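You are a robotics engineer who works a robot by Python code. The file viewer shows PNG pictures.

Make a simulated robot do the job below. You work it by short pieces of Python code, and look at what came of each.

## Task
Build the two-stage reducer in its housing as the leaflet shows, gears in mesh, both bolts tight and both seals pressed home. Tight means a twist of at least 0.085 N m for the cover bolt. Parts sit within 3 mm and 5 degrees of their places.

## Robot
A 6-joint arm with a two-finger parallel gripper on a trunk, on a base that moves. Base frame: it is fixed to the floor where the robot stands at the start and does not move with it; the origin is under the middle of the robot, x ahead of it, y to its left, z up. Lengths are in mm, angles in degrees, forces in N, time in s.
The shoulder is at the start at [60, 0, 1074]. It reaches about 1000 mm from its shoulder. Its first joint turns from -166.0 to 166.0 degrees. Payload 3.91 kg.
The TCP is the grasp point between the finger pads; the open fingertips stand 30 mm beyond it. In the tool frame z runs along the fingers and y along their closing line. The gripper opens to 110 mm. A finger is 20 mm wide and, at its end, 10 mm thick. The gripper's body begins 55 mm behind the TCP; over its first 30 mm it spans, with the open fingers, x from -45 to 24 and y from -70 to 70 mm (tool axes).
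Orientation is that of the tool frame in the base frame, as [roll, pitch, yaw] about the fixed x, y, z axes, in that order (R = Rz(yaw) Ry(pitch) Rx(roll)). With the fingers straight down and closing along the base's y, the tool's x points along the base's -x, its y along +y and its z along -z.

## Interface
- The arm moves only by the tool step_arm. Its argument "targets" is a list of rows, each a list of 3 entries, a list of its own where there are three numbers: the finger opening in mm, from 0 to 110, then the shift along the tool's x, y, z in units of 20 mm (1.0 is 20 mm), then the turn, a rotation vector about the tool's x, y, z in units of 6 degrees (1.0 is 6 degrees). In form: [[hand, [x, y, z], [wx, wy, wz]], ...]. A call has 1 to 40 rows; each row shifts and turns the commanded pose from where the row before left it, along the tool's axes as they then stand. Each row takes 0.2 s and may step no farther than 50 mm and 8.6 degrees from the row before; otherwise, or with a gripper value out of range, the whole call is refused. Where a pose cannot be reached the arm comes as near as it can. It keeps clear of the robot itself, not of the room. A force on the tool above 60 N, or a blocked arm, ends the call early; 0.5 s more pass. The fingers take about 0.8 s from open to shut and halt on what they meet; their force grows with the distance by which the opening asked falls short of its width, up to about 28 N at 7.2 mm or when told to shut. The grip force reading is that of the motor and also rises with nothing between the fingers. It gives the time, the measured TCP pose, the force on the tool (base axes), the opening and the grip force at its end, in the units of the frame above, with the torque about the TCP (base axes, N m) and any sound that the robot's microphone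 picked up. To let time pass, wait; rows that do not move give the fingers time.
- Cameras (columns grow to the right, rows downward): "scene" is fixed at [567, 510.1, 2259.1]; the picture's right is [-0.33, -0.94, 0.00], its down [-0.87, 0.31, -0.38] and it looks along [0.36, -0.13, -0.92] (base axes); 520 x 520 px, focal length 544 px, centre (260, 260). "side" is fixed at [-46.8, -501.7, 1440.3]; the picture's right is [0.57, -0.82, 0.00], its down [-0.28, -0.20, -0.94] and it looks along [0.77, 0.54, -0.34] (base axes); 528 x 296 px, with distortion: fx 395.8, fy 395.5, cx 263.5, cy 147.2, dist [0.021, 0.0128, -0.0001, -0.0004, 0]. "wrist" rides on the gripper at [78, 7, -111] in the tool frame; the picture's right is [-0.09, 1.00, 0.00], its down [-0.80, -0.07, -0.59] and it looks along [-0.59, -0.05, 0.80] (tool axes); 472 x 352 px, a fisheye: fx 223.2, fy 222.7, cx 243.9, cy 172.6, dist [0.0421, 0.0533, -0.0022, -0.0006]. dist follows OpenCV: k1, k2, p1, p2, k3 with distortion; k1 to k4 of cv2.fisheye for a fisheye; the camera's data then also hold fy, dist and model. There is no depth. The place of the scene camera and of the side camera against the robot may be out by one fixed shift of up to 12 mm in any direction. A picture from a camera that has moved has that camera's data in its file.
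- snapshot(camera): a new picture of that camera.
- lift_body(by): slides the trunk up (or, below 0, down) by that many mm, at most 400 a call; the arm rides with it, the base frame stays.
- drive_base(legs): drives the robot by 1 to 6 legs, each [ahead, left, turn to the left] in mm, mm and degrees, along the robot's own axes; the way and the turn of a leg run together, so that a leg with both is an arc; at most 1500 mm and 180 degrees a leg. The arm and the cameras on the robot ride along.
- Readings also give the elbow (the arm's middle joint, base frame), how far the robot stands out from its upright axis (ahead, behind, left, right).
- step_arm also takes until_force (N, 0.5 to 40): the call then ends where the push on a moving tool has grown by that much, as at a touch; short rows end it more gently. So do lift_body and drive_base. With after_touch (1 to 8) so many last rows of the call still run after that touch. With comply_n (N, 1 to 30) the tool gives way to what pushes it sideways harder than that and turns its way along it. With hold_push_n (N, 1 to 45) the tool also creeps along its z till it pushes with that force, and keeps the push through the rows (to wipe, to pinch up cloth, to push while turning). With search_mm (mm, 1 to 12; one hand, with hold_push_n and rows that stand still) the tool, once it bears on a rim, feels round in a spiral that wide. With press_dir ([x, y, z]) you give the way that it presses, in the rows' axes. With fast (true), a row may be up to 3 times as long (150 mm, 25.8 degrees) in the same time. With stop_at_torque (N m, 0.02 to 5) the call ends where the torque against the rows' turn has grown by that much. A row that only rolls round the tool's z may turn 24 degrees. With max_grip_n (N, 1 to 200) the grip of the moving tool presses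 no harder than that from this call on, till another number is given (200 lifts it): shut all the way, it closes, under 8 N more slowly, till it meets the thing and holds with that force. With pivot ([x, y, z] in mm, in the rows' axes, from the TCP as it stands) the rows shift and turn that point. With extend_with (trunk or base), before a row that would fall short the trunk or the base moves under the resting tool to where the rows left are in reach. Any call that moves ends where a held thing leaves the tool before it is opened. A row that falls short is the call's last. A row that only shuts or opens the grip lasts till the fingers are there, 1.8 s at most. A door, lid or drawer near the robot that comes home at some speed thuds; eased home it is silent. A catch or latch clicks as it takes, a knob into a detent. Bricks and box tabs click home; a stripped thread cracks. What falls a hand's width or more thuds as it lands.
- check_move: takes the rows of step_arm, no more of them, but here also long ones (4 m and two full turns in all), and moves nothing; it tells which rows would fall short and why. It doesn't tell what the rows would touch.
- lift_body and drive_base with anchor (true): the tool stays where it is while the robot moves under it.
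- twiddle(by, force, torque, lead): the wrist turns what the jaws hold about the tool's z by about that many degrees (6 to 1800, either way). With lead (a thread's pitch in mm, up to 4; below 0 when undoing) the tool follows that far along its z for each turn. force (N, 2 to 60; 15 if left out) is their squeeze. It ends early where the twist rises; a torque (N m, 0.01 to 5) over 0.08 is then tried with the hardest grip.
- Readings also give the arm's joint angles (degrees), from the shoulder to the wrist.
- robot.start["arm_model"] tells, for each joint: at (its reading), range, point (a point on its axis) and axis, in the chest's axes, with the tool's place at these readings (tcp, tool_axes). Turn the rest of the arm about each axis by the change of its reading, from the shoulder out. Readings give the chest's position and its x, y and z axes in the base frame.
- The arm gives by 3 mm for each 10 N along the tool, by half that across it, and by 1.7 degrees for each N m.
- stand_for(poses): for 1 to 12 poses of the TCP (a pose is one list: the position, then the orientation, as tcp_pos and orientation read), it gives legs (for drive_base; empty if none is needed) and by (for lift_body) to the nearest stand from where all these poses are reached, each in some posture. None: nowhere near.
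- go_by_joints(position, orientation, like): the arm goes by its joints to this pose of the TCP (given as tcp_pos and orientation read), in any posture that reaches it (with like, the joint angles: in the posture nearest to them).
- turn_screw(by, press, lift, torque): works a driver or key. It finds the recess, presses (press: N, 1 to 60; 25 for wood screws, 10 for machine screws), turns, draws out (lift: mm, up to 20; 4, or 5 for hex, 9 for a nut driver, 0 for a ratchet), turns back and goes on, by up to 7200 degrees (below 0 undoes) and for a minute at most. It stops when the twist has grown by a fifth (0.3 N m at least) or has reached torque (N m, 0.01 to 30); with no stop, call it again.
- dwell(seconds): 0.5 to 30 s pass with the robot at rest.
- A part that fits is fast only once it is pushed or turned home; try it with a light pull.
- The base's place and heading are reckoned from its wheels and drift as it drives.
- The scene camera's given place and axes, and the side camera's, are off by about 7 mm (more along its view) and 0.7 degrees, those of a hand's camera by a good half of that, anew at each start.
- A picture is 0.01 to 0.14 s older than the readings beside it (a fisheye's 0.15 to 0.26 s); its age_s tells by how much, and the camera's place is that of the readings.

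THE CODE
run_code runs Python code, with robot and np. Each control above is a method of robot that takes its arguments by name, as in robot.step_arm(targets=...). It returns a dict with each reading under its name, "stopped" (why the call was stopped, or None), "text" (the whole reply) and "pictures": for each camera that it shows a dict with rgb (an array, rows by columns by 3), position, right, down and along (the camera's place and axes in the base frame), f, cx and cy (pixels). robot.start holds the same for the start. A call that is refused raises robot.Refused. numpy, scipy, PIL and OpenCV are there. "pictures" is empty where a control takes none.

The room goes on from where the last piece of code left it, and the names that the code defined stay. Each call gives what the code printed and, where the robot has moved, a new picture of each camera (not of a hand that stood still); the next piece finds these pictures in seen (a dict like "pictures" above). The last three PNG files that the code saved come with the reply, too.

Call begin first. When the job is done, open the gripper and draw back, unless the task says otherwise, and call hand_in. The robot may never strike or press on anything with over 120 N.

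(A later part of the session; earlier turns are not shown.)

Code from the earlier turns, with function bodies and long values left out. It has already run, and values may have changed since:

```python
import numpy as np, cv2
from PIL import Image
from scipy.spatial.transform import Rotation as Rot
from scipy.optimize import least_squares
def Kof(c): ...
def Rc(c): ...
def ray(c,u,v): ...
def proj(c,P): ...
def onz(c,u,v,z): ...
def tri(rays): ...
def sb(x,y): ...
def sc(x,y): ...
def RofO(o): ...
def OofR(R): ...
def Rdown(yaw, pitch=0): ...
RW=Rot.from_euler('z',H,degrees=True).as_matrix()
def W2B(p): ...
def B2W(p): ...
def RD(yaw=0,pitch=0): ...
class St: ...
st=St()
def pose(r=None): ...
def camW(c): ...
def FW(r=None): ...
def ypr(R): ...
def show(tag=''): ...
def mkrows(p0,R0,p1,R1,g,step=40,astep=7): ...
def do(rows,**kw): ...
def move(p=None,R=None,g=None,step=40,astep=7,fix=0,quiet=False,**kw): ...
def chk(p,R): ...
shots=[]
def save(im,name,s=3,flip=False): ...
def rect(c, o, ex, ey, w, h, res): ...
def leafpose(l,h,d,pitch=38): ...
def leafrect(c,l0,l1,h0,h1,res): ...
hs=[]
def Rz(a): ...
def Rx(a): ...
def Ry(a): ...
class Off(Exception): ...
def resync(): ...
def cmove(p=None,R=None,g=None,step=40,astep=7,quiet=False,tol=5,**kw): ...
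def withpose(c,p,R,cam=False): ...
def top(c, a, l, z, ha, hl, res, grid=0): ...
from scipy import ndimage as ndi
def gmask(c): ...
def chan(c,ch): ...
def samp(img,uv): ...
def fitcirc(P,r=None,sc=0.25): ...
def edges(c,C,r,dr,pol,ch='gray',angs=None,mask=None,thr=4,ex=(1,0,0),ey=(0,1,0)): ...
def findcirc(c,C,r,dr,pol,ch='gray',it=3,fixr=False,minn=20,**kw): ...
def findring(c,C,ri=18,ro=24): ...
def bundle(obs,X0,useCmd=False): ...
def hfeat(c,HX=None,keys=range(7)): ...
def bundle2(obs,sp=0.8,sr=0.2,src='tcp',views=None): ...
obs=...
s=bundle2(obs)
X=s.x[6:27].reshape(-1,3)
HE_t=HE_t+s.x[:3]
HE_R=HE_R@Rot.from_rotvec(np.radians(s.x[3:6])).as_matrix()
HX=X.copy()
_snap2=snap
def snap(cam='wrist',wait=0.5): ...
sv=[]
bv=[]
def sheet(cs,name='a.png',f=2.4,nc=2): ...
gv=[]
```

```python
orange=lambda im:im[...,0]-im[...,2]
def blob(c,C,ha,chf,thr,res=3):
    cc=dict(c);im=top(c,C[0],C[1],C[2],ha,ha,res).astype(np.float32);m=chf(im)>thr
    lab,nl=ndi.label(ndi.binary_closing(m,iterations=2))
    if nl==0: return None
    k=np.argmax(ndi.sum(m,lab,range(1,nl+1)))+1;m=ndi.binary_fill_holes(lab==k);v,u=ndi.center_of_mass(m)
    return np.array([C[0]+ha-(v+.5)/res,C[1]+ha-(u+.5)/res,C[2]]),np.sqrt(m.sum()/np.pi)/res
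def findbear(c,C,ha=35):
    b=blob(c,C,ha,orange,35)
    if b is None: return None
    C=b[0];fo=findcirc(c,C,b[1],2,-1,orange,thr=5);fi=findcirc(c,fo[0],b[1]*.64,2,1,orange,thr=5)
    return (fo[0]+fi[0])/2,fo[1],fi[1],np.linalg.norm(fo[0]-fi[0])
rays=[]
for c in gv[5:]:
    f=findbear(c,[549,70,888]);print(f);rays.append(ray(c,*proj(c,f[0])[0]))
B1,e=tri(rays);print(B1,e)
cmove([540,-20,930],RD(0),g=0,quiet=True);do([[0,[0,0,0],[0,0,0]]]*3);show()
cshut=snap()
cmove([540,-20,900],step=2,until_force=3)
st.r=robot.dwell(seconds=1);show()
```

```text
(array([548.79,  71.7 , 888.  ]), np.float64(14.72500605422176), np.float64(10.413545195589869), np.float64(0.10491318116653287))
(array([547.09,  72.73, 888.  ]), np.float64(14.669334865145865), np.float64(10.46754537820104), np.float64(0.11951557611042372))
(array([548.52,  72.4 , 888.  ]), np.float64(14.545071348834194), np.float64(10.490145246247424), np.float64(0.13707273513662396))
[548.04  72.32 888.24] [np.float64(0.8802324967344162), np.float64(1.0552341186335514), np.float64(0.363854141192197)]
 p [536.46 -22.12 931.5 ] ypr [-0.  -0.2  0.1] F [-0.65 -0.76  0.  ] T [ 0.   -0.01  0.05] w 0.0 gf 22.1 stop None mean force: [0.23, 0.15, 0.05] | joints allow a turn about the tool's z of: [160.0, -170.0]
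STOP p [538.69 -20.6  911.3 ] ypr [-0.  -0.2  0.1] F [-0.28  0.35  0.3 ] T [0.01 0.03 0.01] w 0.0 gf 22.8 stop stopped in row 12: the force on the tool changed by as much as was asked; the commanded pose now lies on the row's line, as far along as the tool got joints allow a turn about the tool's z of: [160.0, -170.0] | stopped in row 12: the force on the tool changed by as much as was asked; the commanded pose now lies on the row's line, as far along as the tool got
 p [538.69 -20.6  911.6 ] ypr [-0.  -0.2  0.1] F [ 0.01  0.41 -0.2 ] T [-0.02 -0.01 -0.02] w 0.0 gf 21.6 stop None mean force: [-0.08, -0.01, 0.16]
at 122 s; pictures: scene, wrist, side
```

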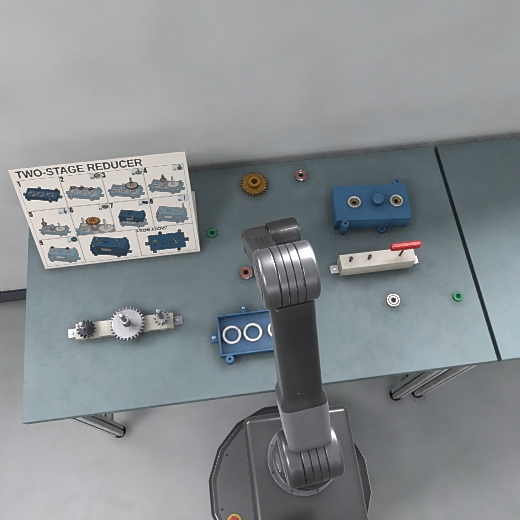

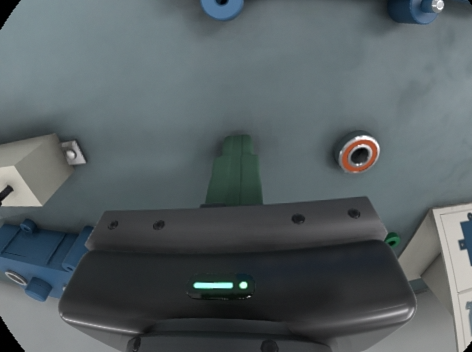

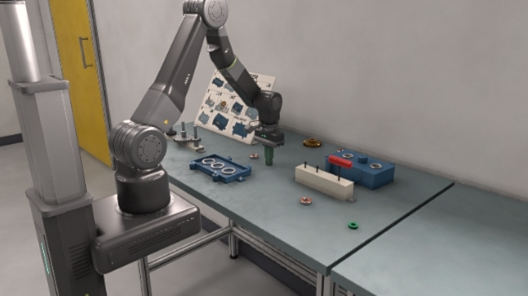

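```python
import re
def meanF(r=None):
    r=r or st.r
    return RW.T@np.array(r['mean force']) if 'mean force' in r else FW(r)[0]
def still(n=3,g=None,**kw):
    if g is not None: st.grip=g
    return do([[float(st.grip),[0,0,0],[0,0,0]]]*n,**kw)
def nudge(dp=(0,0,0),dyaw=0,n=4,step=5,dR=None,pr=True,**kw):
    p=st.cp+np.array(dp,float);R=(Rz(dyaw) if dR is None else dR)@st.cR
    rows=mkrows(st.cp,st.cR,p,R,st.grip,step,3)+[[float(st.grip),[0,0,0],[0,0,0]]]*n
    do(rows,**kw)
    if st.r['stopped']: resync();show('STOP');return meanF()
    st.cp,st.cR=p,R
    F=meanF()
    if pr:
        ex=[l for l in st.r['text'].split('\n') if 'sound' in l or 'heard' in l or 'click' in l]
        print('cmd',p,'yaw %.1f'%ypr(R)[0],'meas',pose()[0],'F',F,'T',FW()[1],'w',st.r['grip_width'],*ex)
    return F
for i in range(8):
    F=nudge([0,0,-.5])
    if F[2]>7: break
print(st.r['text'])
nudge([0,0,15])
```

```text
cmd [538.69 -20.6  910.8 ] yaw -0.0 meas [539.48 -20.94 910.3 ] F [-0.58  0.77  1.19] T [ 0.06 -0.03  0.  ] w 0.0
cmd [538.69 -20.6  910.3 ] yaw -0.0 meas [539.86 -21.27 910.3 ] F [-0.94 -0.43  5.07] T [-0.03 -0.04  0.01] w 0.0
cmd [538.69 -20.6  909.8 ] yaw -0.0 meas [539.84 -21.17 910.3 ] F [-1.14 -0.54  7.21] T [-0.02 -0.02  0.01] w 0.0
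time: 125.6
tcp_pos: [1062.1, 245.9, 910.3]
orientation: [179.9, -0.1, 167.6]
ft_force: [-1.2, 0.3, 7.2]
mean force: [-1.23, -0.28, 7.21]
torque: [-0.02, -0.02, 0.01]
grip_width: 0.0
grasp_force: 21.8
joint angles: [-6.0, 44.8, 0.0, 92.6, -0.1, 42.6, 5.4]
elbow: [866.2, 335.6, 1417.2]
joints allow a turn about the tool's z of: [160.0, -170.0]
trunk travel left (down, up): [-489.0, 51.0]
robot x, y, heading: [539.5, 382.5, -13.0]
stands out: [585.0, 280.0, 280.0, 280.0]
chest position: [540.9, 383.0, 1074.8]
chest axes: [[0.9743, -0.2253, -0.0008], [0.2253, 0.9743, -0.0001], [0.0008, -0.0001, 1.0]]
cmd [538.69 -20.6  924.8 ] yaw -0.0 meas [540.7  -20.88 922.3 ] F [-0.21 -0.06  0.04] T [0.02 0.05 0.01] w 0.0
at 127 s; pictures: scene, wrist, side
```

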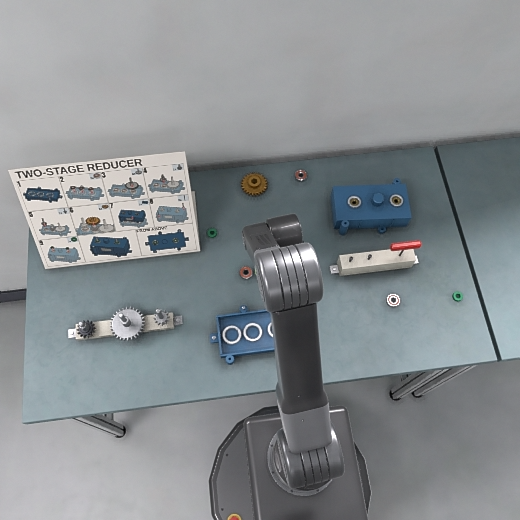

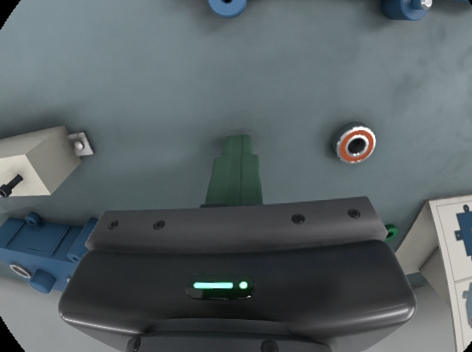

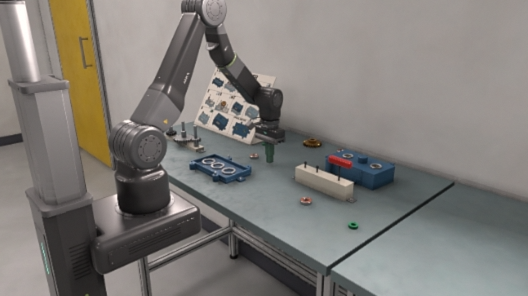

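```python
def filt(gp=0.25,gr=0.25):
    pm,Rm=pose();st.cp=st.cp+gp*(pm-st.cp)
    st.cR=Rot.from_rotvec(gr*Rot.from_matrix(Rm@st.cR.T).as_rotvec()).as_matrix()@st.cR
def touch(dz,f=3,step=2,d=(0,0,-1),pr=True):
    d=np.array(d,float);p0=st.cp.copy();p=p0+d*dz
    rows=mkrows(st.cp,st.cR,p,st.cR,st.grip,step);assert len(rows)<=40
    do(rows,until_force=f)
    if st.r['stopped']:
        s_=(pose()[0]-p0)@d;st.cp=p0+d*s_
        if pr: print('touch at',st.cp,'meas',pose()[0],'F',FW()[0],st.r['stopped'][:60])
        return True
    st.cp=p
    if pr: print('no touch',st.cp,'F',FW()[0])
    return False
def creep(dz,fmax=5,ds=1.,F0=0,pr=False):
    # plain steps down, keeps the tracked pose; returns estimated contact z
    z0=st.cp[2]
    while z0-st.cp[2]<dz-1e-6:
        F=nudge([0,0,-ds],n=3,pr=pr)
        if F[2]-F0>fmax:
            zc=st.cp[2]+(F[2]-F0)*0.25;print('contact cmd z %.1f'%zc,'meas',pose()[0],'F',F);return zc
    print('no contact',st.cp,F);return None
cmove([548,72,940],quiet=True);filt();cmove([548,72,924],quiet=True);creep(10,3)
cmove([548,72,960],quiet=True);filt();cmove([378.7,45,950],quiet=True);filt();cmove([378.7,45,930],quiet=True);creep(10,3)
cmove([378.7,45,940],quiet=True);cmove([378.7,76,940],quiet=True);filt();cmove([378.7,76,924],quiet=True);creep(14,3)
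cmove([378.7,76,960],quiet=True)
cmove([548,72,960],quiet=True);filt();cmove([548,20,940],quiet=True);cmove([548,20,914],quiet=True);creep(8,3);cmove([560,50,950],quiet=True)
```

```text
contact cmd z 922.3 meas [547.65  72.29 920.4 ] F [-0.45  0.46  5.21]
contact cmd z 929.0 meas [379.34  46.13 928.1 ] F [0.75 1.36 4.1 ]
contact cmd z 921.1 meas [377.97  74.71 920.1 ] F [ 0.34 -1.53  4.35]
contact cmd z 910.1 meas [548.29  19.08 910.6 ] F [-0.41 -0.97  4.47]
at 151 s; pictures: scene, wrist, side
```

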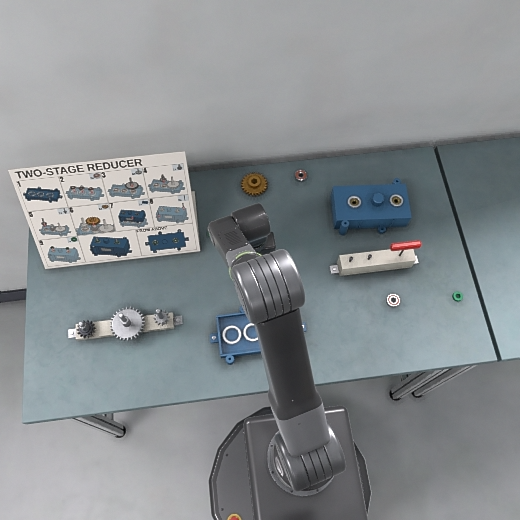

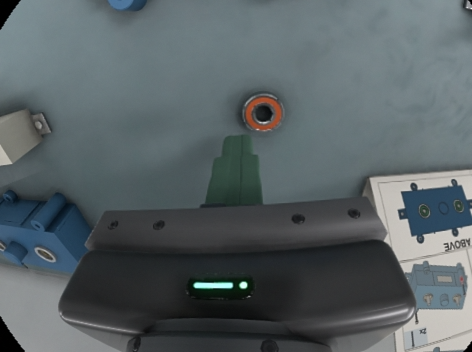

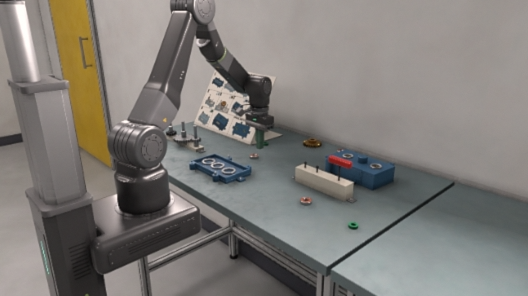

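```python
obs=[o for o in obs if o[1]<6]
def bundle3(obs,sp=0.8,sr=0.15):
    nv=len(hs)
    def f(x):
        t=HE_t+x[:3];Rh=HE_R@Rot.from_rotvec(np.radians(x[3:6])).as_matrix();X=x[6:24].reshape(-1,3);V=x[24:].reshape(-1,6);out=[];cs=[]
        for i in range(nv):
            p,R=hs[i]['tcp'];p=p+V[i,:3];R=Rot.from_rotvec(np.radians(V[i,3:])).as_matrix()@R;cs.append(withpose(hs[i],p+R@t,R@Rh,True))
        for i,k,uv,w in obs: out+=list(w*(proj(cs[i],X[k])[0]-uv)/0.08)
        out+=list((V[:,:3]/sp).ravel())+list((V[:,3:]/sr).ravel())
        out+=[(X[0,2]-X[1,2])/.05,(X[0,2]-X[2,2])/.05,(X[3,2]-X[4,2])/.05,(X[1,2]-898.1)/.4,(np.linalg.norm(X[0]-X[2])-117)/.05]
        return np.array(out)
    return least_squares(f,np.r_[np.zeros(6),np.ravel(HX[:6]),np.zeros(6*nv)],loss='soft_l1',f_scale=2)
s=bundle3(obs);X=s.x[6:24].reshape(-1,3);print(s.x[:6],X,s.fun[:2*len(obs)].std(),s.fun[-5:]);V=s.x[24:].reshape(-1,6);print(V.std(0))
print(np.linalg.norm(X[0]-X[1]),np.linalg.norm(X[2]-X[1]))
t2=HE_t+s.x[:3];R2=HE_R@Rot.from_rotvec(np.radians(s.x[3:6])).as_matrix();print(t2)
ims=[]
for c0,w in((gv[5],110),(cshut,0)):
  for t_,R_ in((HE_t,HE_R),(t2,R2)):
    c=withpose(c0,t_,R_,True)
    im=cv2.resize(c0['rgb'][120:180,130:350],None,fx=7,fy=7,interpolation=cv2.INTER_CUBIC)
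    for sy in(-1,1):
        for x in(-10,10):
            for y in(0,10):
                for z in (30,0):
                    u,v=proj(c,[x,sy*(y+w/2),z])[0];cv2.circle(im,(int((u-130+.5)*7),int((v-120+.5)*7)),2,(255,0,0) if z else (255,255,0),-1)
    ims.append(im)
Image.fromarray(np.vstack(ims)).save('b.png')
```

```text
[ 0.22  0.03 -3.37  0.01  0.04 -0.06] [[379.03 129.9  897.97]
 [378.76  75.96 897.97]
 [378.45  12.91 897.98]
 [316.13 142.44 904.46]
 [441.18 -18.55 904.45]
 [379.34 176.96 891.5 ]] 0.6981421817109918 [-0.02 -0.2   0.18 -0.33 -0.04]
[0.59 0.66 0.51 0.08 0.06 0.07]
53.94316138828512 63.05498322521631
[  81.51   11.76 -116.83]
at 151 s; pictures: b.png
```

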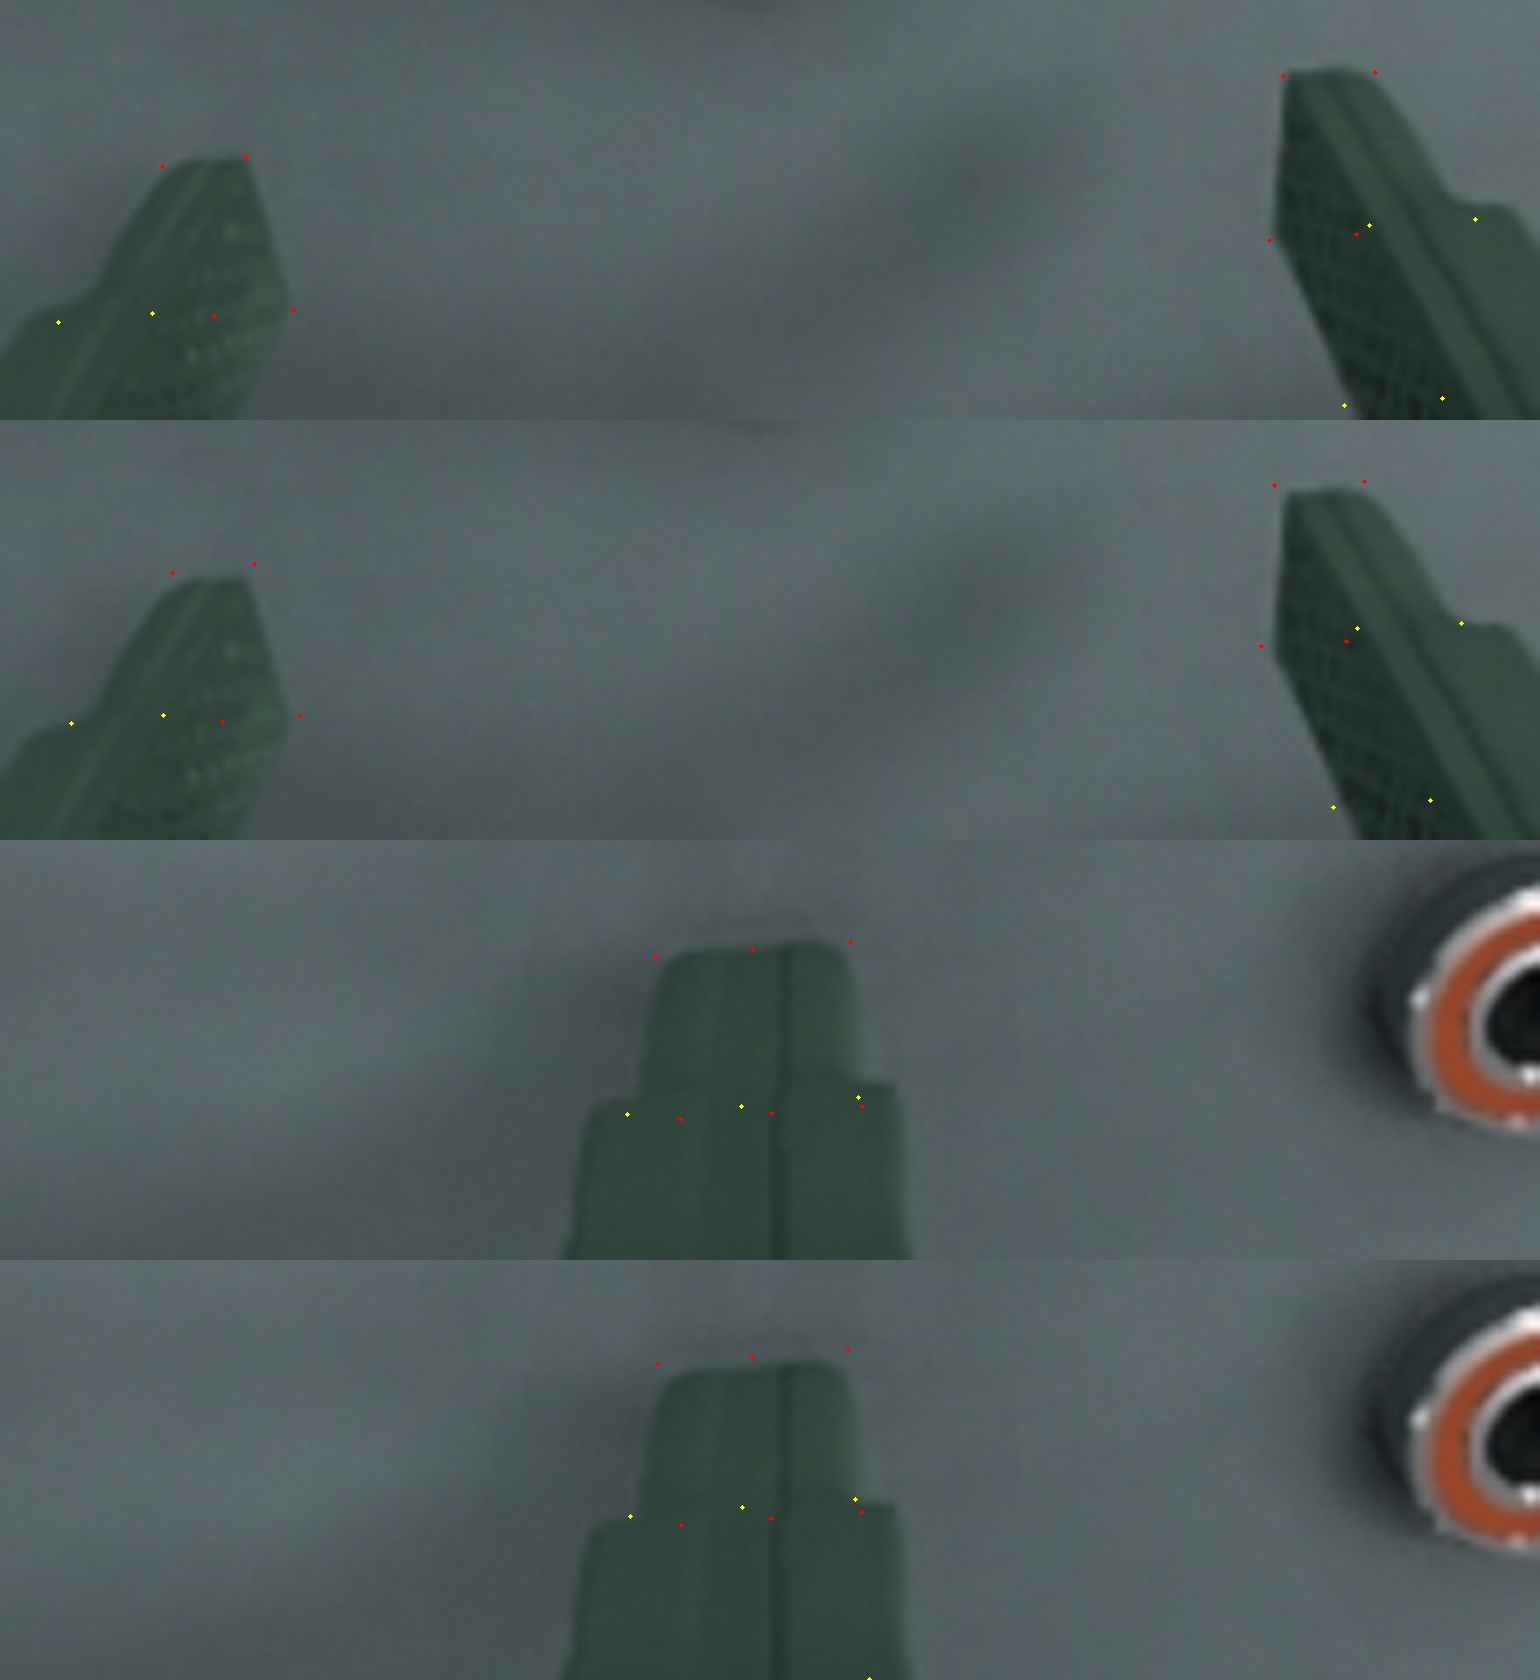

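```python
HE_t,HE_R=t2,R2;HX=np.vstack([X,[377.9,-51,891.5]])
u_=(HX[0]-HX[2]);u_/=np.linalg.norm(u_);HYAW=np.degrees(np.arctan2(-u_[0],u_[1]));print('housing yaw',HYAW)
HX[0]=HX[1]+54*u_;HX[2]=HX[1]-63*u_;HX[:3,2]=898
for i,c in enumerate(hs):
    p,R=c['tcp'];hs[i]=withpose(c,p+V[i,:3],Rot.from_rotvec(np.radians(V[i,3:])).as_matrix()@R)
for L in (sv,bv,gv):
    for i,c in enumerate(L): L[i]=withpose(c,*c['tcp'])
rr=np.array([f[1:3] for c in hs for k,uv,f in hfeat(c,keys=range(3))]);print(rr.mean(0),rr.std(0))
print(np.mean([f[1] for c in hs for k,uv,f in hfeat(c,keys=(3,4))]))
def rays_of(c,uv):
    q=cv2.fisheye.undistortPoints(np.array(uv,float)[None],Kof(c),np.array(c['dist'],float))[0]
    d=np.c_[q,np.ones(len(q))];return d/np.linalg.norm(d,axis=1)[:,None]
def locate(c,circs,mask=None,sp=1.5,sr=0.12,drs=(2.5,1.5,1.2),pr=True,extra=None):
    # circs: (centre, radius, polarity, channel, thr[,angs]); returns picture with corrected camera, and 'vt' the TCP pose
    p0,R0=c.get('vt',c['tcp']);x=np.zeros(6);m=gmask(c) if mask is None else gmask(c)|mask
    def P(x): return p0+x[:3],Rot.from_rotvec(np.radians(x[3:6])).as_matrix()@R0
    for dr in drs:
        cc=withpose(c,*P(x));E=[]
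        for ci in circs:
            C,r,pol,ch,thr=ci[:5]
            Q,_=edges(cc,C,r,min(dr,r*.8),pol,ch,mask=m,thr=thr,angs=ci[5] if len(ci)>5 else np.arange(0,360,5 if r>8 else 15))
            if len(Q)>=6: q=(Q-cc['position'])@Rc(cc);E.append((np.array(C,float),r,q))
        def f(y):
            p,R=P(y);o=p+R@HE_t;Rk=R@HE_R;out=[]
            for j,(C,r,q) in enumerate(E):
                d=q@Rk.T;Q=o+d*((C[2]-o[2])/d[:,2])[:,None];out.append((np.linalg.norm(Q-C,axis=1)-r-y[6+j])/0.2)
            return np.concatenate(out+[y[:3]/sp,y[3:6]/sr,y[6:]/0.12])
        s=least_squares(f,np.r_[x,np.zeros(len(E))],loss='cauchy',f_scale=1.5);x=s.x[:6]
    cc=withpose(c,*P(x));cc['vt']=P(x);nn=sum(len(e[2]) for e in E);cc['E']=E
    if pr: print('locate: d',x,'n',[len(e[2]) for e in E],'med %.2f'%(0.2*np.median(abs(s.fun[:nn]))),'vis-cmd',P(x)[0]-c['cmd'][0])
    return cc
RI,RO=rr.mean(0)
def hcircs(rings=(0,1,2),inner=(0,1,2),holes=(3,4)):
    return [(HX[k],RO,-1,'r',15) for k in rings]+[(HX[k],RI,1,'r',15) for k in inner]+[(HX[k],3.1,1,'b',10) for k in holes]
for i in (1,4,8): locate(hs[i],hcircs())
cmove([560,72,935],g=60,quiet=True);still(4);c=snap();f=findbear(c,[548,72,891]);print(f)
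Image.fromarray(top(c,548,72,891,30,30,12,10)).save('a.png')
```

```text
housing yaw -0.2862193986369578
[17.88 23.75] [0.18 0.08]
3.0961301772614376
locate: d [-0.13 -0.73 -0.48  0.43  0.    0.13] n [72, 72, 72, 72, 72, 72, 24] med 0.17 vis-cmd [-0.03 -0.27  0.12]
locate: d [ 0.23 -1.51  0.95 -0.19  0.17 -0.02] n [72, 72, 72, 72, 72, 72, 24, 24] med 0.18 vis-cmd [-1.11  1.94  0.05]
locate: d [ 0.25  0.7   0.21 -0.58  0.34  0.08] n [72, 72, 36, 72, 72, 36, 24] med 0.16 vis-cmd [-0.28  2.08 -0.99]
(array([547.69,  72.69, 891.  ]), np.float64(14.695829874413688), np.float64(10.4635870665722), np.float64(0.16414213991357932))
at 153 s; pictures: scene, wrist, side, a.png
```

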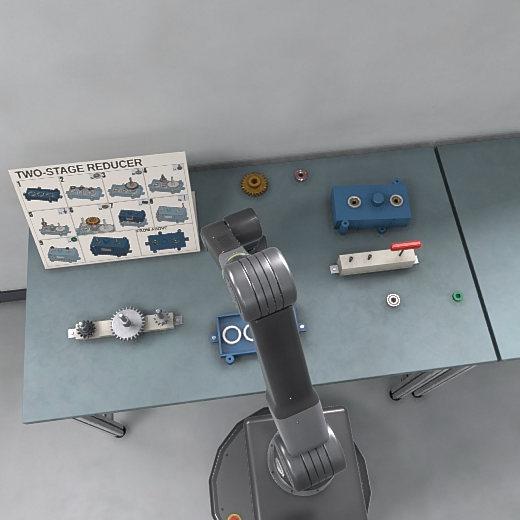

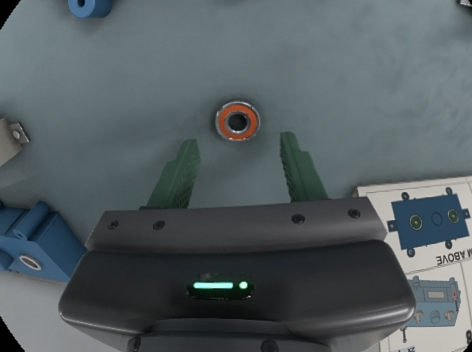

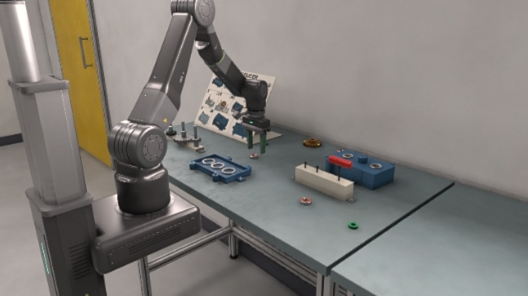

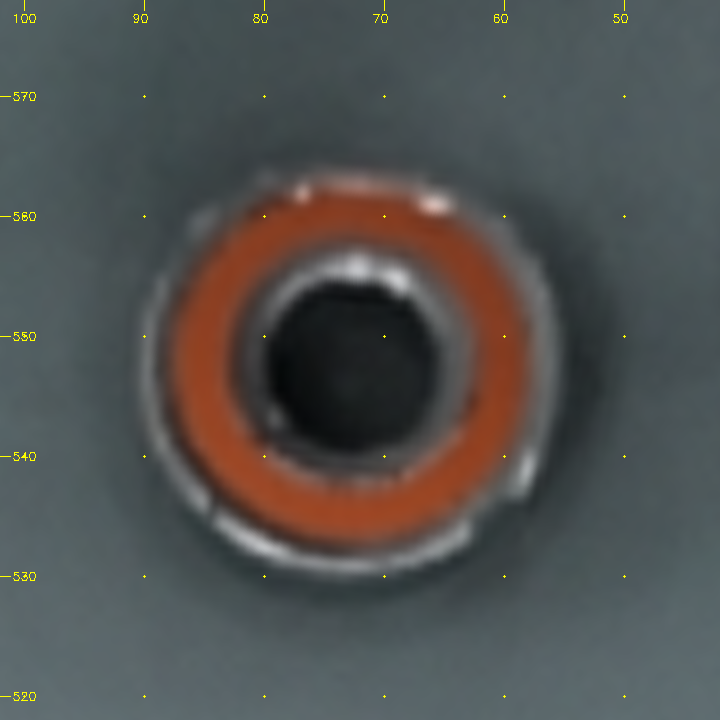

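```python
import functools
locate=functools.partial(locate,sp=0.7,sr=0.04)
def toolcam(c): return withpose(c,np.zeros(3),np.diag([-1.,1,-1]))  # tool at origin, pointing down, yaw 0
def intool(c,P): p,R=c.get('vt',c['tcp']);return R.T@(np.array(P)-p)
def bear_in_hand(c,dz):
    # dz: bearing top below TCP
    f=findbear(toolcam(c),[0,0,-dz],24);return f
cmove([547.7,72.7,925],g=46,quiet=True);cmove([547.7,72.7,915.7],step=5,quiet=True);still(3)
c=snap();print(bear_in_hand(c,915.7-891))
still(6,g=0);show();c=snap();print(bear_in_hand(c,915.7-891))
nudge([0,0,30],step=10);c=snap();print(bear_in_hand(c,915.7-891))
```

```text
(array([  0.54,  -0.27, -24.7 ]), np.float64(14.74254799252306), np.float64(10.646351572090222), np.float64(0.10199385242453043))
 p [546.54  72.25 914.6 ] ypr [-0.  -0.2  0.2] F [ 0.08 -1.31  3.4 ] T [-0.01  0.01 -0.04] w 33.6 gf 28.0 stop None mean force: [-0.08, -0.54, 1.49] | joints allow a turn about the tool's z of: [150.0, -180.0]
(array([  0.53,   0.13, -24.7 ]), np.float64(14.673596502923765), np.float64(10.6626834142534), np.float64(0.11796243027333739))
cmd [547.7  72.7 945.7] yaw 0.0 meas [548.1   72.59 943.8 ] F [ 0.02  0.02 -0.49] T [-0.    0.01  0.03] w 33.6
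(array([  0.54,   0.11, -24.7 ]), np.float64(14.700264670871347), np.float64(10.63130718347845), np.float64(0.09513215517209327))
at 160 s; pictures: scene, wrist, side
```

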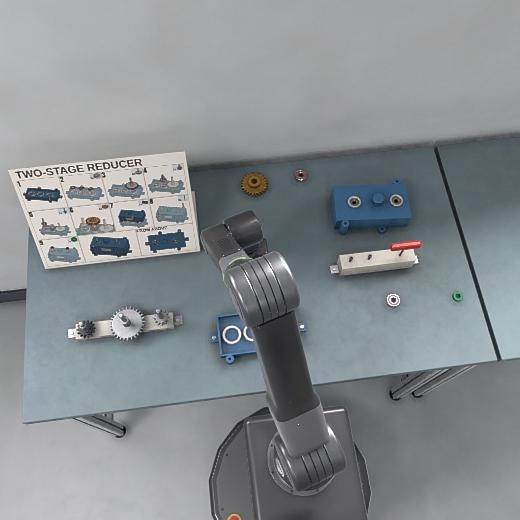

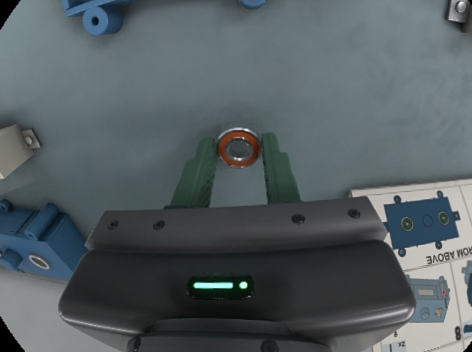

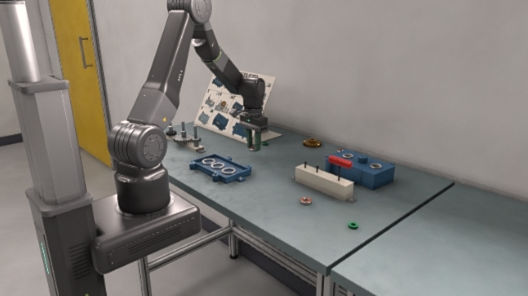

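```python
def cylmask(c,C,r,z0,z1,m=None,dil=2):
    a=np.radians(np.arange(0,360,10));P=np.array([[C[0]+r*np.cos(x),C[1]+r*np.sin(x),z] for x in a for z in(z0,z1)])
    uv=proj(c,P);h=cv2.convexHull(np.round(uv).astype(np.int32));M=np.zeros((352,472),np.uint8);cv2.fillConvexPoly(M,h,1)
    M=ndi.binary_dilation(M>0,iterations=dil);return M if m is None else M|m
DOWN=np.diag([-1.,1,-1])
def held(c,off): # off: in 'toolcam' axes (ahead,left,up at yaw 0)
    p,R=c.get('vt',c['tcp']);return p+R@DOWN@np.array(off,float)
def align(target,off,circs,maskf,tol=0.2,it=5):
    for i in range(it):
        c=snap(wait=0);c=locate(c,circs,maskf(c),pr=(i==0));e=np.array(target[:2])-held(c,off)[:2]
        print(' err',e,'z of part %.1f'%held(c,off)[2],'ypr',ypr(c['vt'][1]))
        if np.linalg.norm(e)<tol: break
        nudge([*e,0],n=4,pr=False)
    return c
boff=np.array([0.3,0.11,-24.3]);bbot=boff-[0,0,11]
bm=lambda c:cylmask(toolcam(c),boff,17.5,boff[2],boff[2]-11)
cmove([547.7,72.7,970],quiet=True);cmove([HX[0,0],HX[0,1],970],RD(90),quiet=True);filt();cmove([HX[0,0],HX[0,1],938],RD(90),step=10,quiet=True);still(4)
c=align(HX[0],bbot,hcircs(),bm);print(bear_in_hand(c,24.3))
Image.fromarray(top(c,HX[0,0],HX[0,1]-20,898,50,70,7,10)).save('a.png')
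```

```text
STOP p [509.31  84.64 969.5 ] ypr [21.1 -0.3 -0.1] F [0.1  0.02 0.4 ] T [ 0.01  0.01 -0.01] w 0.0 gf 19.6 stop stopped in row 5: the held thing left the tool; the commanded pose is now the measured one joints allow a turn about the tool's z of: [170.0, -170.0] | stopped in row 5: the held thing left the tool; the commanded pose is now the measured one
Traceback (most recent call last):
  File "code26", line 18, in <module>
    cmove([547.7,72.7,970],quiet=True);cmove([HX[0,0],HX[0,1],970],RD(90),quiet=True);filt();cmove([HX[0,0],HX[0,1],938],RD(90),step=10,quiet=True);still(4)
                                       ~~~~~^^^^^^^^^^^^^^^^^^^^^^^^^^^^^^^^^^^^^^^^^
  File "code12", line 13, in cmove
    if not ('until_force' in kw or 'stop_at_torque' in kw): raise Off('stopped')
                                                            ^^^^^^^^^^^^^^^^^^^^
Off: stopped
at 162 s; pictures: scene, wrist, side
```

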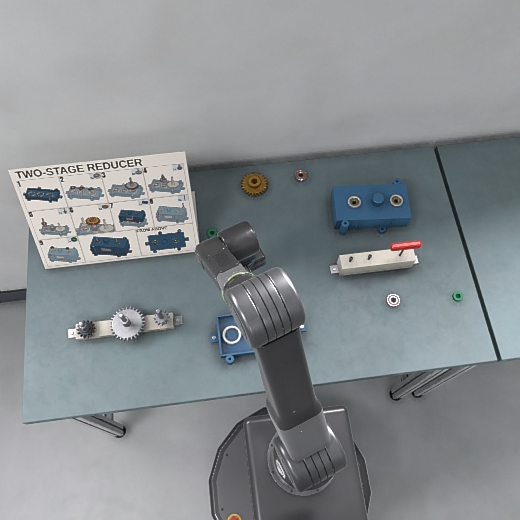

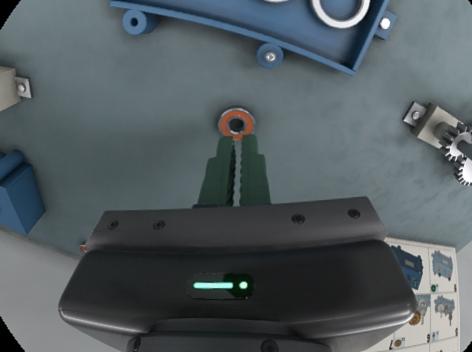

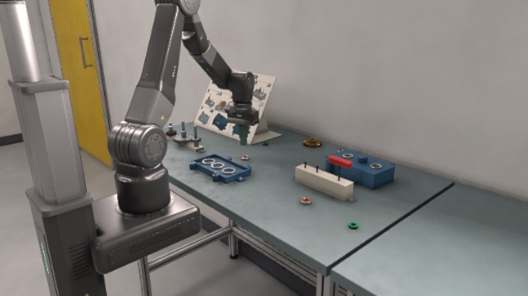

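```python
print(st.r['text'])
cmove([530,84,945],RD(0),g=60,quiet=True);still(4);filt();c=snap();f=findbear(c,[515,84,891],45);print(f)
Image.fromarray(top(c,*f[0],30,30,12,10)).save('a.png')
```

```text
time: 162.1
tcp_pos: [1055.0, 355.8, 969.5]
orientation: [-179.9, -0.3, -171.3]
ft_force: [0.1, 0.0, 0.4]
torque: [0.01, 0.01, -0.01]
grip_width: 0.0
grasp_force: 19.6
joint angles: [-19.8, 36.2, 0.0, 95.1, -0.1, 48.8, -1.9]
elbow: [807.6, 391.2, 1451.5]
joints allow a turn about the tool's z of: [170.0, -170.0]
trunk travel left (down, up): [-489.0, 51.0]
robot x, y, heading: [539.6, 382.4, -13.0]
stands out: [555.0, 280.0, 280.0, 280.0]
chest position: [541.9, 381.7, 1072.8]
chest axes: [[0.9743, -0.2253, -0.0014], [0.2252, 0.9743, -0.0004], [0.0015, 0.0001, 1.0]]
stopped in row 5: the held thing left the tool; the commanded pose is now the measured one
(array([514.29,  83.79, 891.  ]), np.float64(14.6903821264338), np.float64(10.48663995136765), np.float64(0.16303632771869486))
at 165 s; pictures: scene, wrist, side, a.png
```

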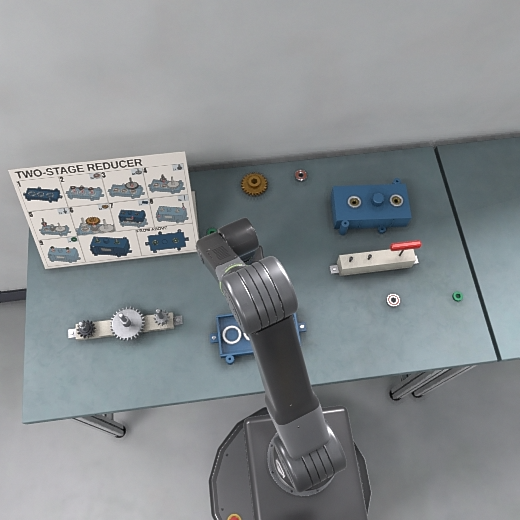

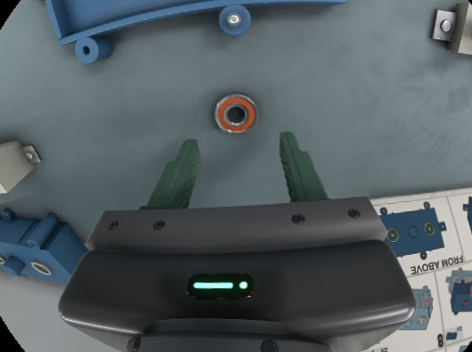

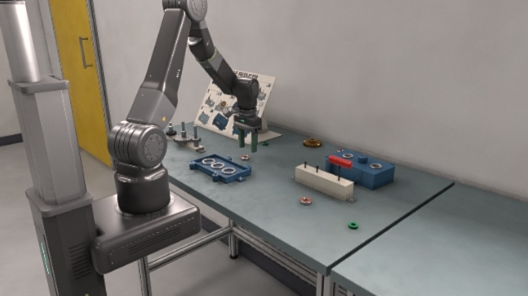

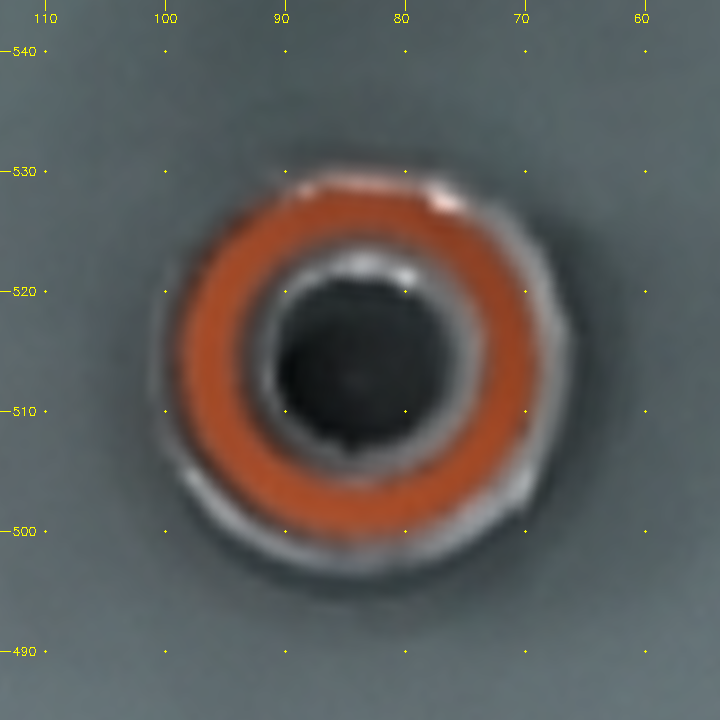

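```python
cmove([514.3,83.8,925],g=46,quiet=True);cmove([514.3,83.8,914],step=5,quiet=True);zc=creep(8,2,0.7)
nudge([0,0,zc+2.2-st.cp[2]])
c=snap();print(bear_in_hand(c,21.4))
still(8,g=0,max_grip_n=16);show();c=snap();print(bear_in_hand(c,21.4))
nudge([0,0,5]);c=snap();print(bear_in_hand(c,21.4))
for yaw in (30,-30,0):
    cmove(None,RD(yaw),quiet=True);c=snap(wait=1.5);print(bear_in_hand(c,21.4),st.r['grip_width'],st.r['grasp_force'])
```

```text
contact cmd z 909.6 meas [512.86  84.3  909.9 ] F [-0.81  0.37  2.05]
cmd [514.3   83.8  911.81] yaw -0.1 meas [514.4   83.82 910.8 ] F [0.19 0.3  0.11] T [ 0.02 -0.04  0.02] w 45.8
(array([  0.92,  -0.83, -21.4 ]), np.float64(14.789534702102362), np.float64(10.670567396864477), np.float64(0.1495963611668679))
 p [512.99  84.63 911.8 ] ypr [-0.2  0.1  0.1] F [0.87 0.7  1.2 ] T [ 0.04 -0.02  0.02] w 34.0 gf 16.2 stop None mean force: [0.16, 0.03, 0.73] | joints allow a turn about the tool's z of: [150.0, -190.0]
(array([  0.64,   0.02, -21.4 ]), np.float64(14.73376310028892), np.float64(10.660136436172927), np.float64(0.11073088759850624))
cmd [514.3   83.8  916.81] yaw -0.1 meas [514.34  84.11 916.5 ] F [ 0.16  0.24 -0.46] T [-0.03 -0.04  0.  ] w 34.0
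(array([  0.64,   0.03, -21.4 ]), np.float64(14.737500901463044), np.float64(10.643340106378215), np.float64(0.10865272168783247))
(array([  0.66,  -0.01, -21.4 ]), np.float64(14.762083750201047), np.float64(10.689902341685817), np.float64(0.07876368241800333)) 34.0 15.9
(array([  0.68,   0.01, -21.4 ]), np.float64(14.561050149425148), np.float64(10.716580320593236), np.float64(0.16072968414203387)) 34.0 16.6
(array([  0.64,   0.03, -21.4 ]), np.float64(14.73118783923581), np.float64(10.65625807615905), np.float64(0.10585703462964875)) 34.0 16.2
at 189 s; pictures: scene, wrist, side
```

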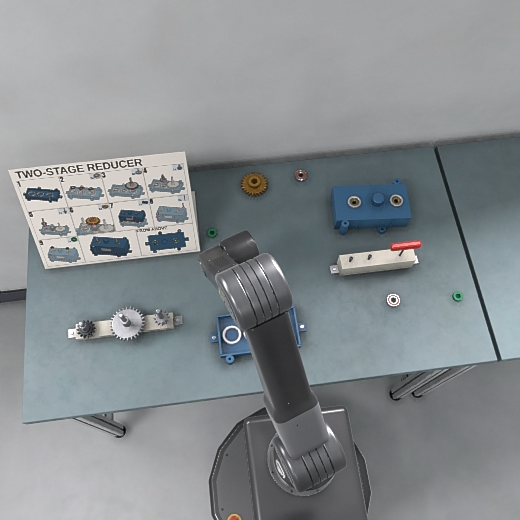

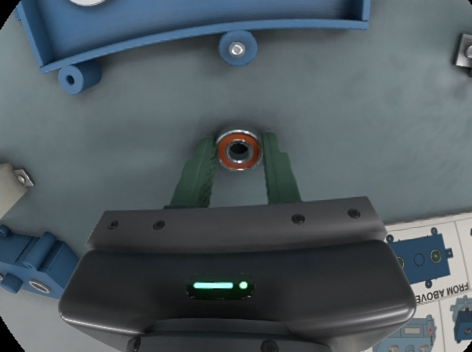

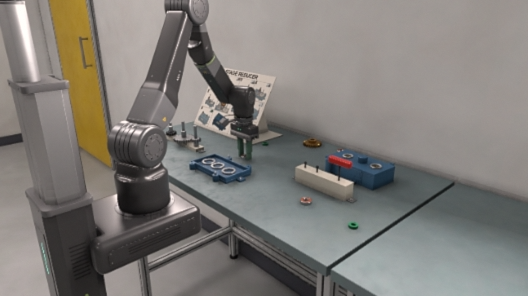

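```python
cmove([514,70,917],RD(90),quiet=True);c=snap();f=bear_in_hand(c,21.3);print(f)
boff=f[0];bbot=boff-[0,0,11]
cmove([514,70,958],step=10,quiet=True);cmove([HX[0,0],HX[0,1],958],RD(90),step=15,quiet=True);filt();cmove([HX[0,0],HX[0,1],935],RD(90),step=8,quiet=True);still(4)
c=align(HX[0],bbot,hcircs(),bm);print(bear_in_hand(c,21.3))
Image.fromarray(top(c,HX[0,0],HX[0,1]-20,898,50,70,7,10)).save('a.png')
```

```text
(array([  0.66,   0.03, -21.3 ]), np.float64(14.713480560307941), np.float64(10.691391822665594), np.float64(0.16019772368258817))
locate: d [-0.06 -0.25 -1.26 -0.   -0.01  0.11] n [27, 72, 14, 14, 72, 24] med 0.12 vis-cmd [-0.94  0.95 -1.16]
 err [ 0.85 -1.5 ] z of part 901.5 ypr [89.81 -0.2  -0.21]
 err [ 0.47 -0.03] z of part 902.2 ypr [89.7 -0.2 -0.2]
 err [-0.16 -0.71] z of part 901.5 ypr [89.72 -0.2  -0.21]
 err [-0.15 -0.69] z of part 901.5 ypr [89.72 -0.2  -0.21]
 err [0.59 0.61] z of part 901.8 ypr [89.79 -0.21 -0.21]
(array([  0.61,  -0.01, -21.3 ]), np.float64(14.751273910648703), np.float64(10.62754769002846), np.float64(0.007485277924790906))
at 204 s; pictures: scene, wrist, side, a.png
```

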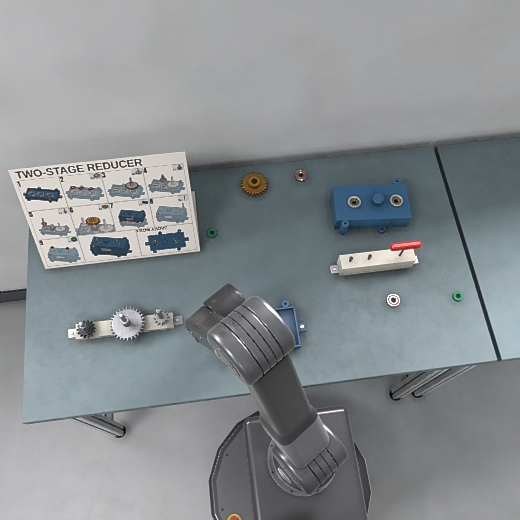

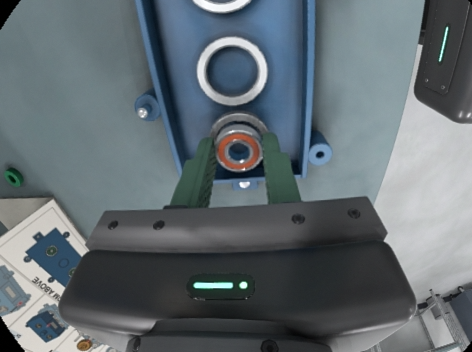

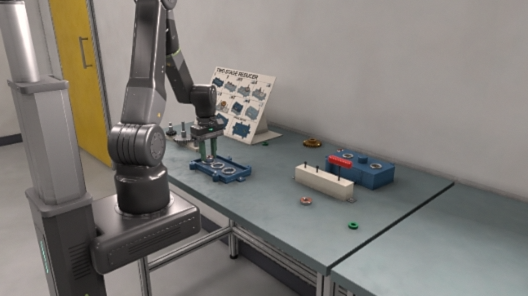

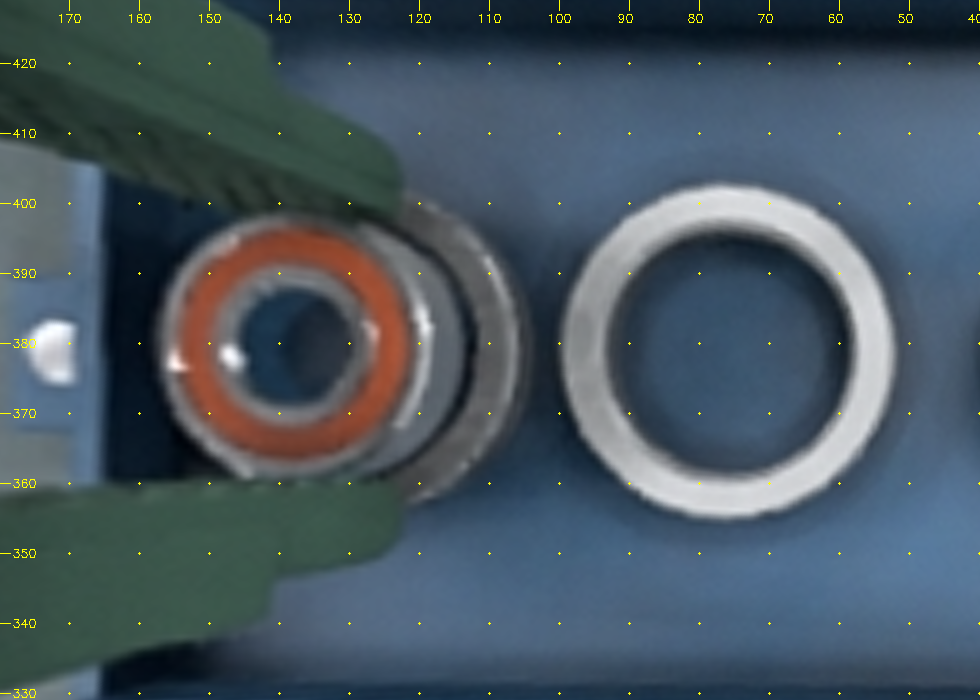

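```python
def look(target,off,circs,maskf,pr=True):
    c=snap(wait=0);c=locate(c,circs,maskf(c),pr=False);h=held(c,off);e=np.array(target[:2])-h[:2]
    if pr: print('   err',e,'z of part %.1f'%h[2],'ypr',ypr(c['vt'][1]))
    return c,e,h[2]
cs=hcircs(rings=(1,2),inner=(1,2))
c,e,z=look(HX[0],bbot,cs,bm)
for i in range(10):
    F=nudge([*(e*0.4),-0.8]);c,e,z=look(HX[0],bbot,cs,bm)
    if F[2]>4: break
```

```text
err [-0.35 -0.26] z of part 902.0 ypr [89.7 -0.2 -0.2]
cmd [380.48 127.53 934.2 ] yaw 90.0 meas [379.58 128.4  933.3 ] F [ 0.01 -0.09 -0.16] T [ 0.01 -0.01 -0.01] w 34.0
   err [0.18 0.07] z of part 901.4 ypr [89.7 -0.2 -0.2]
cmd [380.55 127.56 933.4 ] yaw 90.0 meas [379.56 128.5  933.  ] F [ 0.07 -0.05 -0.59] T [-0.02  0.03 -0.03] w 34.0
   err [-0.22  0.56] z of part 901.0 ypr [89.74 -0.2  -0.2 ]
cmd [380.46 127.78 932.6 ] yaw 90.0 meas [378.98 129.3  933.2 ] F [-0.15  0.24 -0.27] T [-0.01 -0.    0.03] w 34.0
   err [-0.3   0.22] z of part 899.8 ypr [89.71 -0.2  -0.2 ]
cmd [380.34 127.87 931.8 ] yaw 90.0 meas [379.51 129.21 932.  ] F [-0.14  0.34 -0.51] T [ 0.02 -0.02 -0.03] w 34.0
   err [-0.31 -0.05] z of part 898.9 ypr [89.74 -0.2  -0.21]
cmd [380.22 127.85 931.  ] yaw 90.0 meas [378.26 128.83 930.9 ] F [ 0.46 -0.21 -0.47] T [ 0.02 -0.01  0.02] w 34.0
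   err [0.26 0.26] z of part 898.1 ypr [89.71 -0.2  -0.21]
cmd [380.32 127.96 930.2 ] yaw 90.0 meas [377.89 129.57 929.4 ] F [ 0.28 -0.01 -0.57] T [ 0.02 -0.01  0.04] w 34.0
   err [ 0.21 -0.  ] z of part 897.3 ypr [89.7 -0.2 -0.2]
cmd [380.41 127.95 929.4 ] yaw 90.0 meas [380.39 129.4  928.8 ] F [ 0.41  0.02 -0.44] T [-0.   -0.03  0.  ] w 34.0
   err [-0.31  0.33] z of part 896.4 ypr [89.71 -0.2  -0.2 ]
cmd [380.29 128.09 928.6 ] yaw 90.0 meas [379.36 129.89 926.5 ] F [-0.32  0.   -0.61] T [-0.02 -0.01  0.02] w 34.0
   err [ 0.12 -0.44] z of part 895.5 ypr [89.71 -0.21 -0.2 ]
cmd [380.33 127.91 927.8 ] yaw 90.0 meas [379.74 129.57 926.4 ] F [-0.37  0.2   1.32] T [ 0.02  0.02 -0.02] w 34.0
   err [-0.19 -0.08] z of part 895.7 ypr [89.72 -0.1  -0.1 ]
cmd [380.26 127.88 927.  ] yaw 90.0 meas [379.74 129.57 926.4 ] F [-0.12 -0.23  1.24] T [0.05 0.01 0.01] w 34.0
   err [-0.18 -0.08] z of part 895.6 ypr [89.72 -0.1  -0.1 ]
at 215 s; pictures: scene, wrist, side
```

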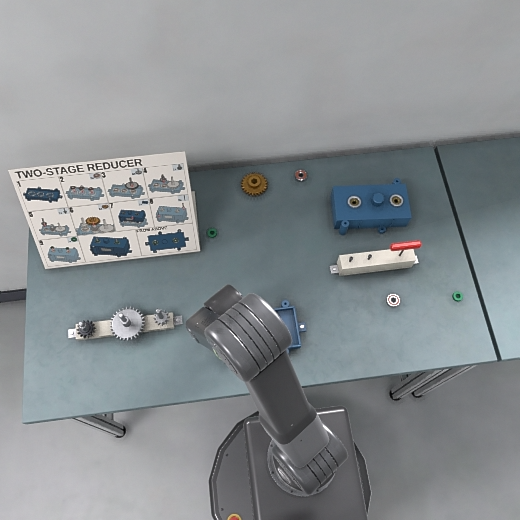

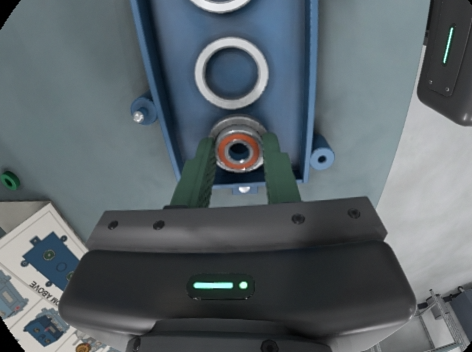

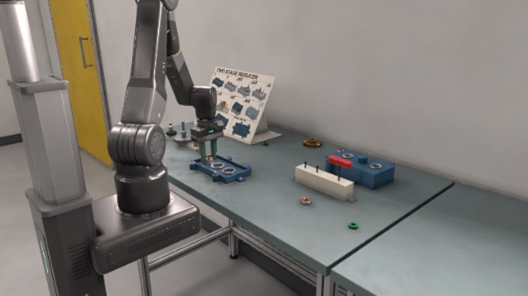

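```python
nudge([0,0,-0.6]);c=snap(wait=0);print(bear_in_hand(c,21.3))
still(5,g=42);show();nudge([0,0,20],step=5)
c=snap(wait=0);c=locate(c,cs);
for z in (901,906.5): print(findbear(c,[*HX[0,:2],z],24),HX[0])
Image.fromarray(top(c,HX[0,0],HX[0,1]-20,898,50,70,7,10)).save('a.png')
```

```text
cmd [380.26 127.88 926.4 ] yaw 90.0 meas [379.66 129.45 926.4 ] F [1.29 0.45 4.54] T [0.01 0.02 0.02] w 34.0
(array([  0.62,  -0.  , -21.3 ]), np.float64(14.74380065647481), np.float64(10.638060618975317), np.float64(0.06054481375164581))
 p [379.52 129.62 926.4 ] ypr [89.7 -0.2 -0.1] F [ 0.12 -1.    0.  ] T [0.01 0.03 0.04] w 41.8 gf 0.3 stop None mean force: [-0.21, -0.08, 0.69] | joints allow a turn about the tool's z of: [230.0, -110.0]
cmd [380.26 127.88 946.4 ] yaw 90.0 meas [379.76 129.47 944.4 ] F [-0.18  0.06 -0.3 ] T [ 0.02 -0.02  0.05] w 41.8
locate: d [-1.46  0.2   0.77 -0.    0.    0.01] n [72, 18, 72, 6, 24] med 0.14 vis-cmd [-1.95  1.79 -1.23]
(array([379.18, 130.33, 901.  ]), np.float64(14.72931666091157), np.float64(10.51106384026301), np.float64(0.12224566698084038)) [379.03 129.96 898.  ]
(array([378.72, 127.55, 906.5 ]), np.float64(14.228825274389813), np.float64(10.148278951640135), np.float64(0.11772809821680148)) [379.03 129.96 898.  ]
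at 220 s; pictures: scene, wrist, side, a.png
```

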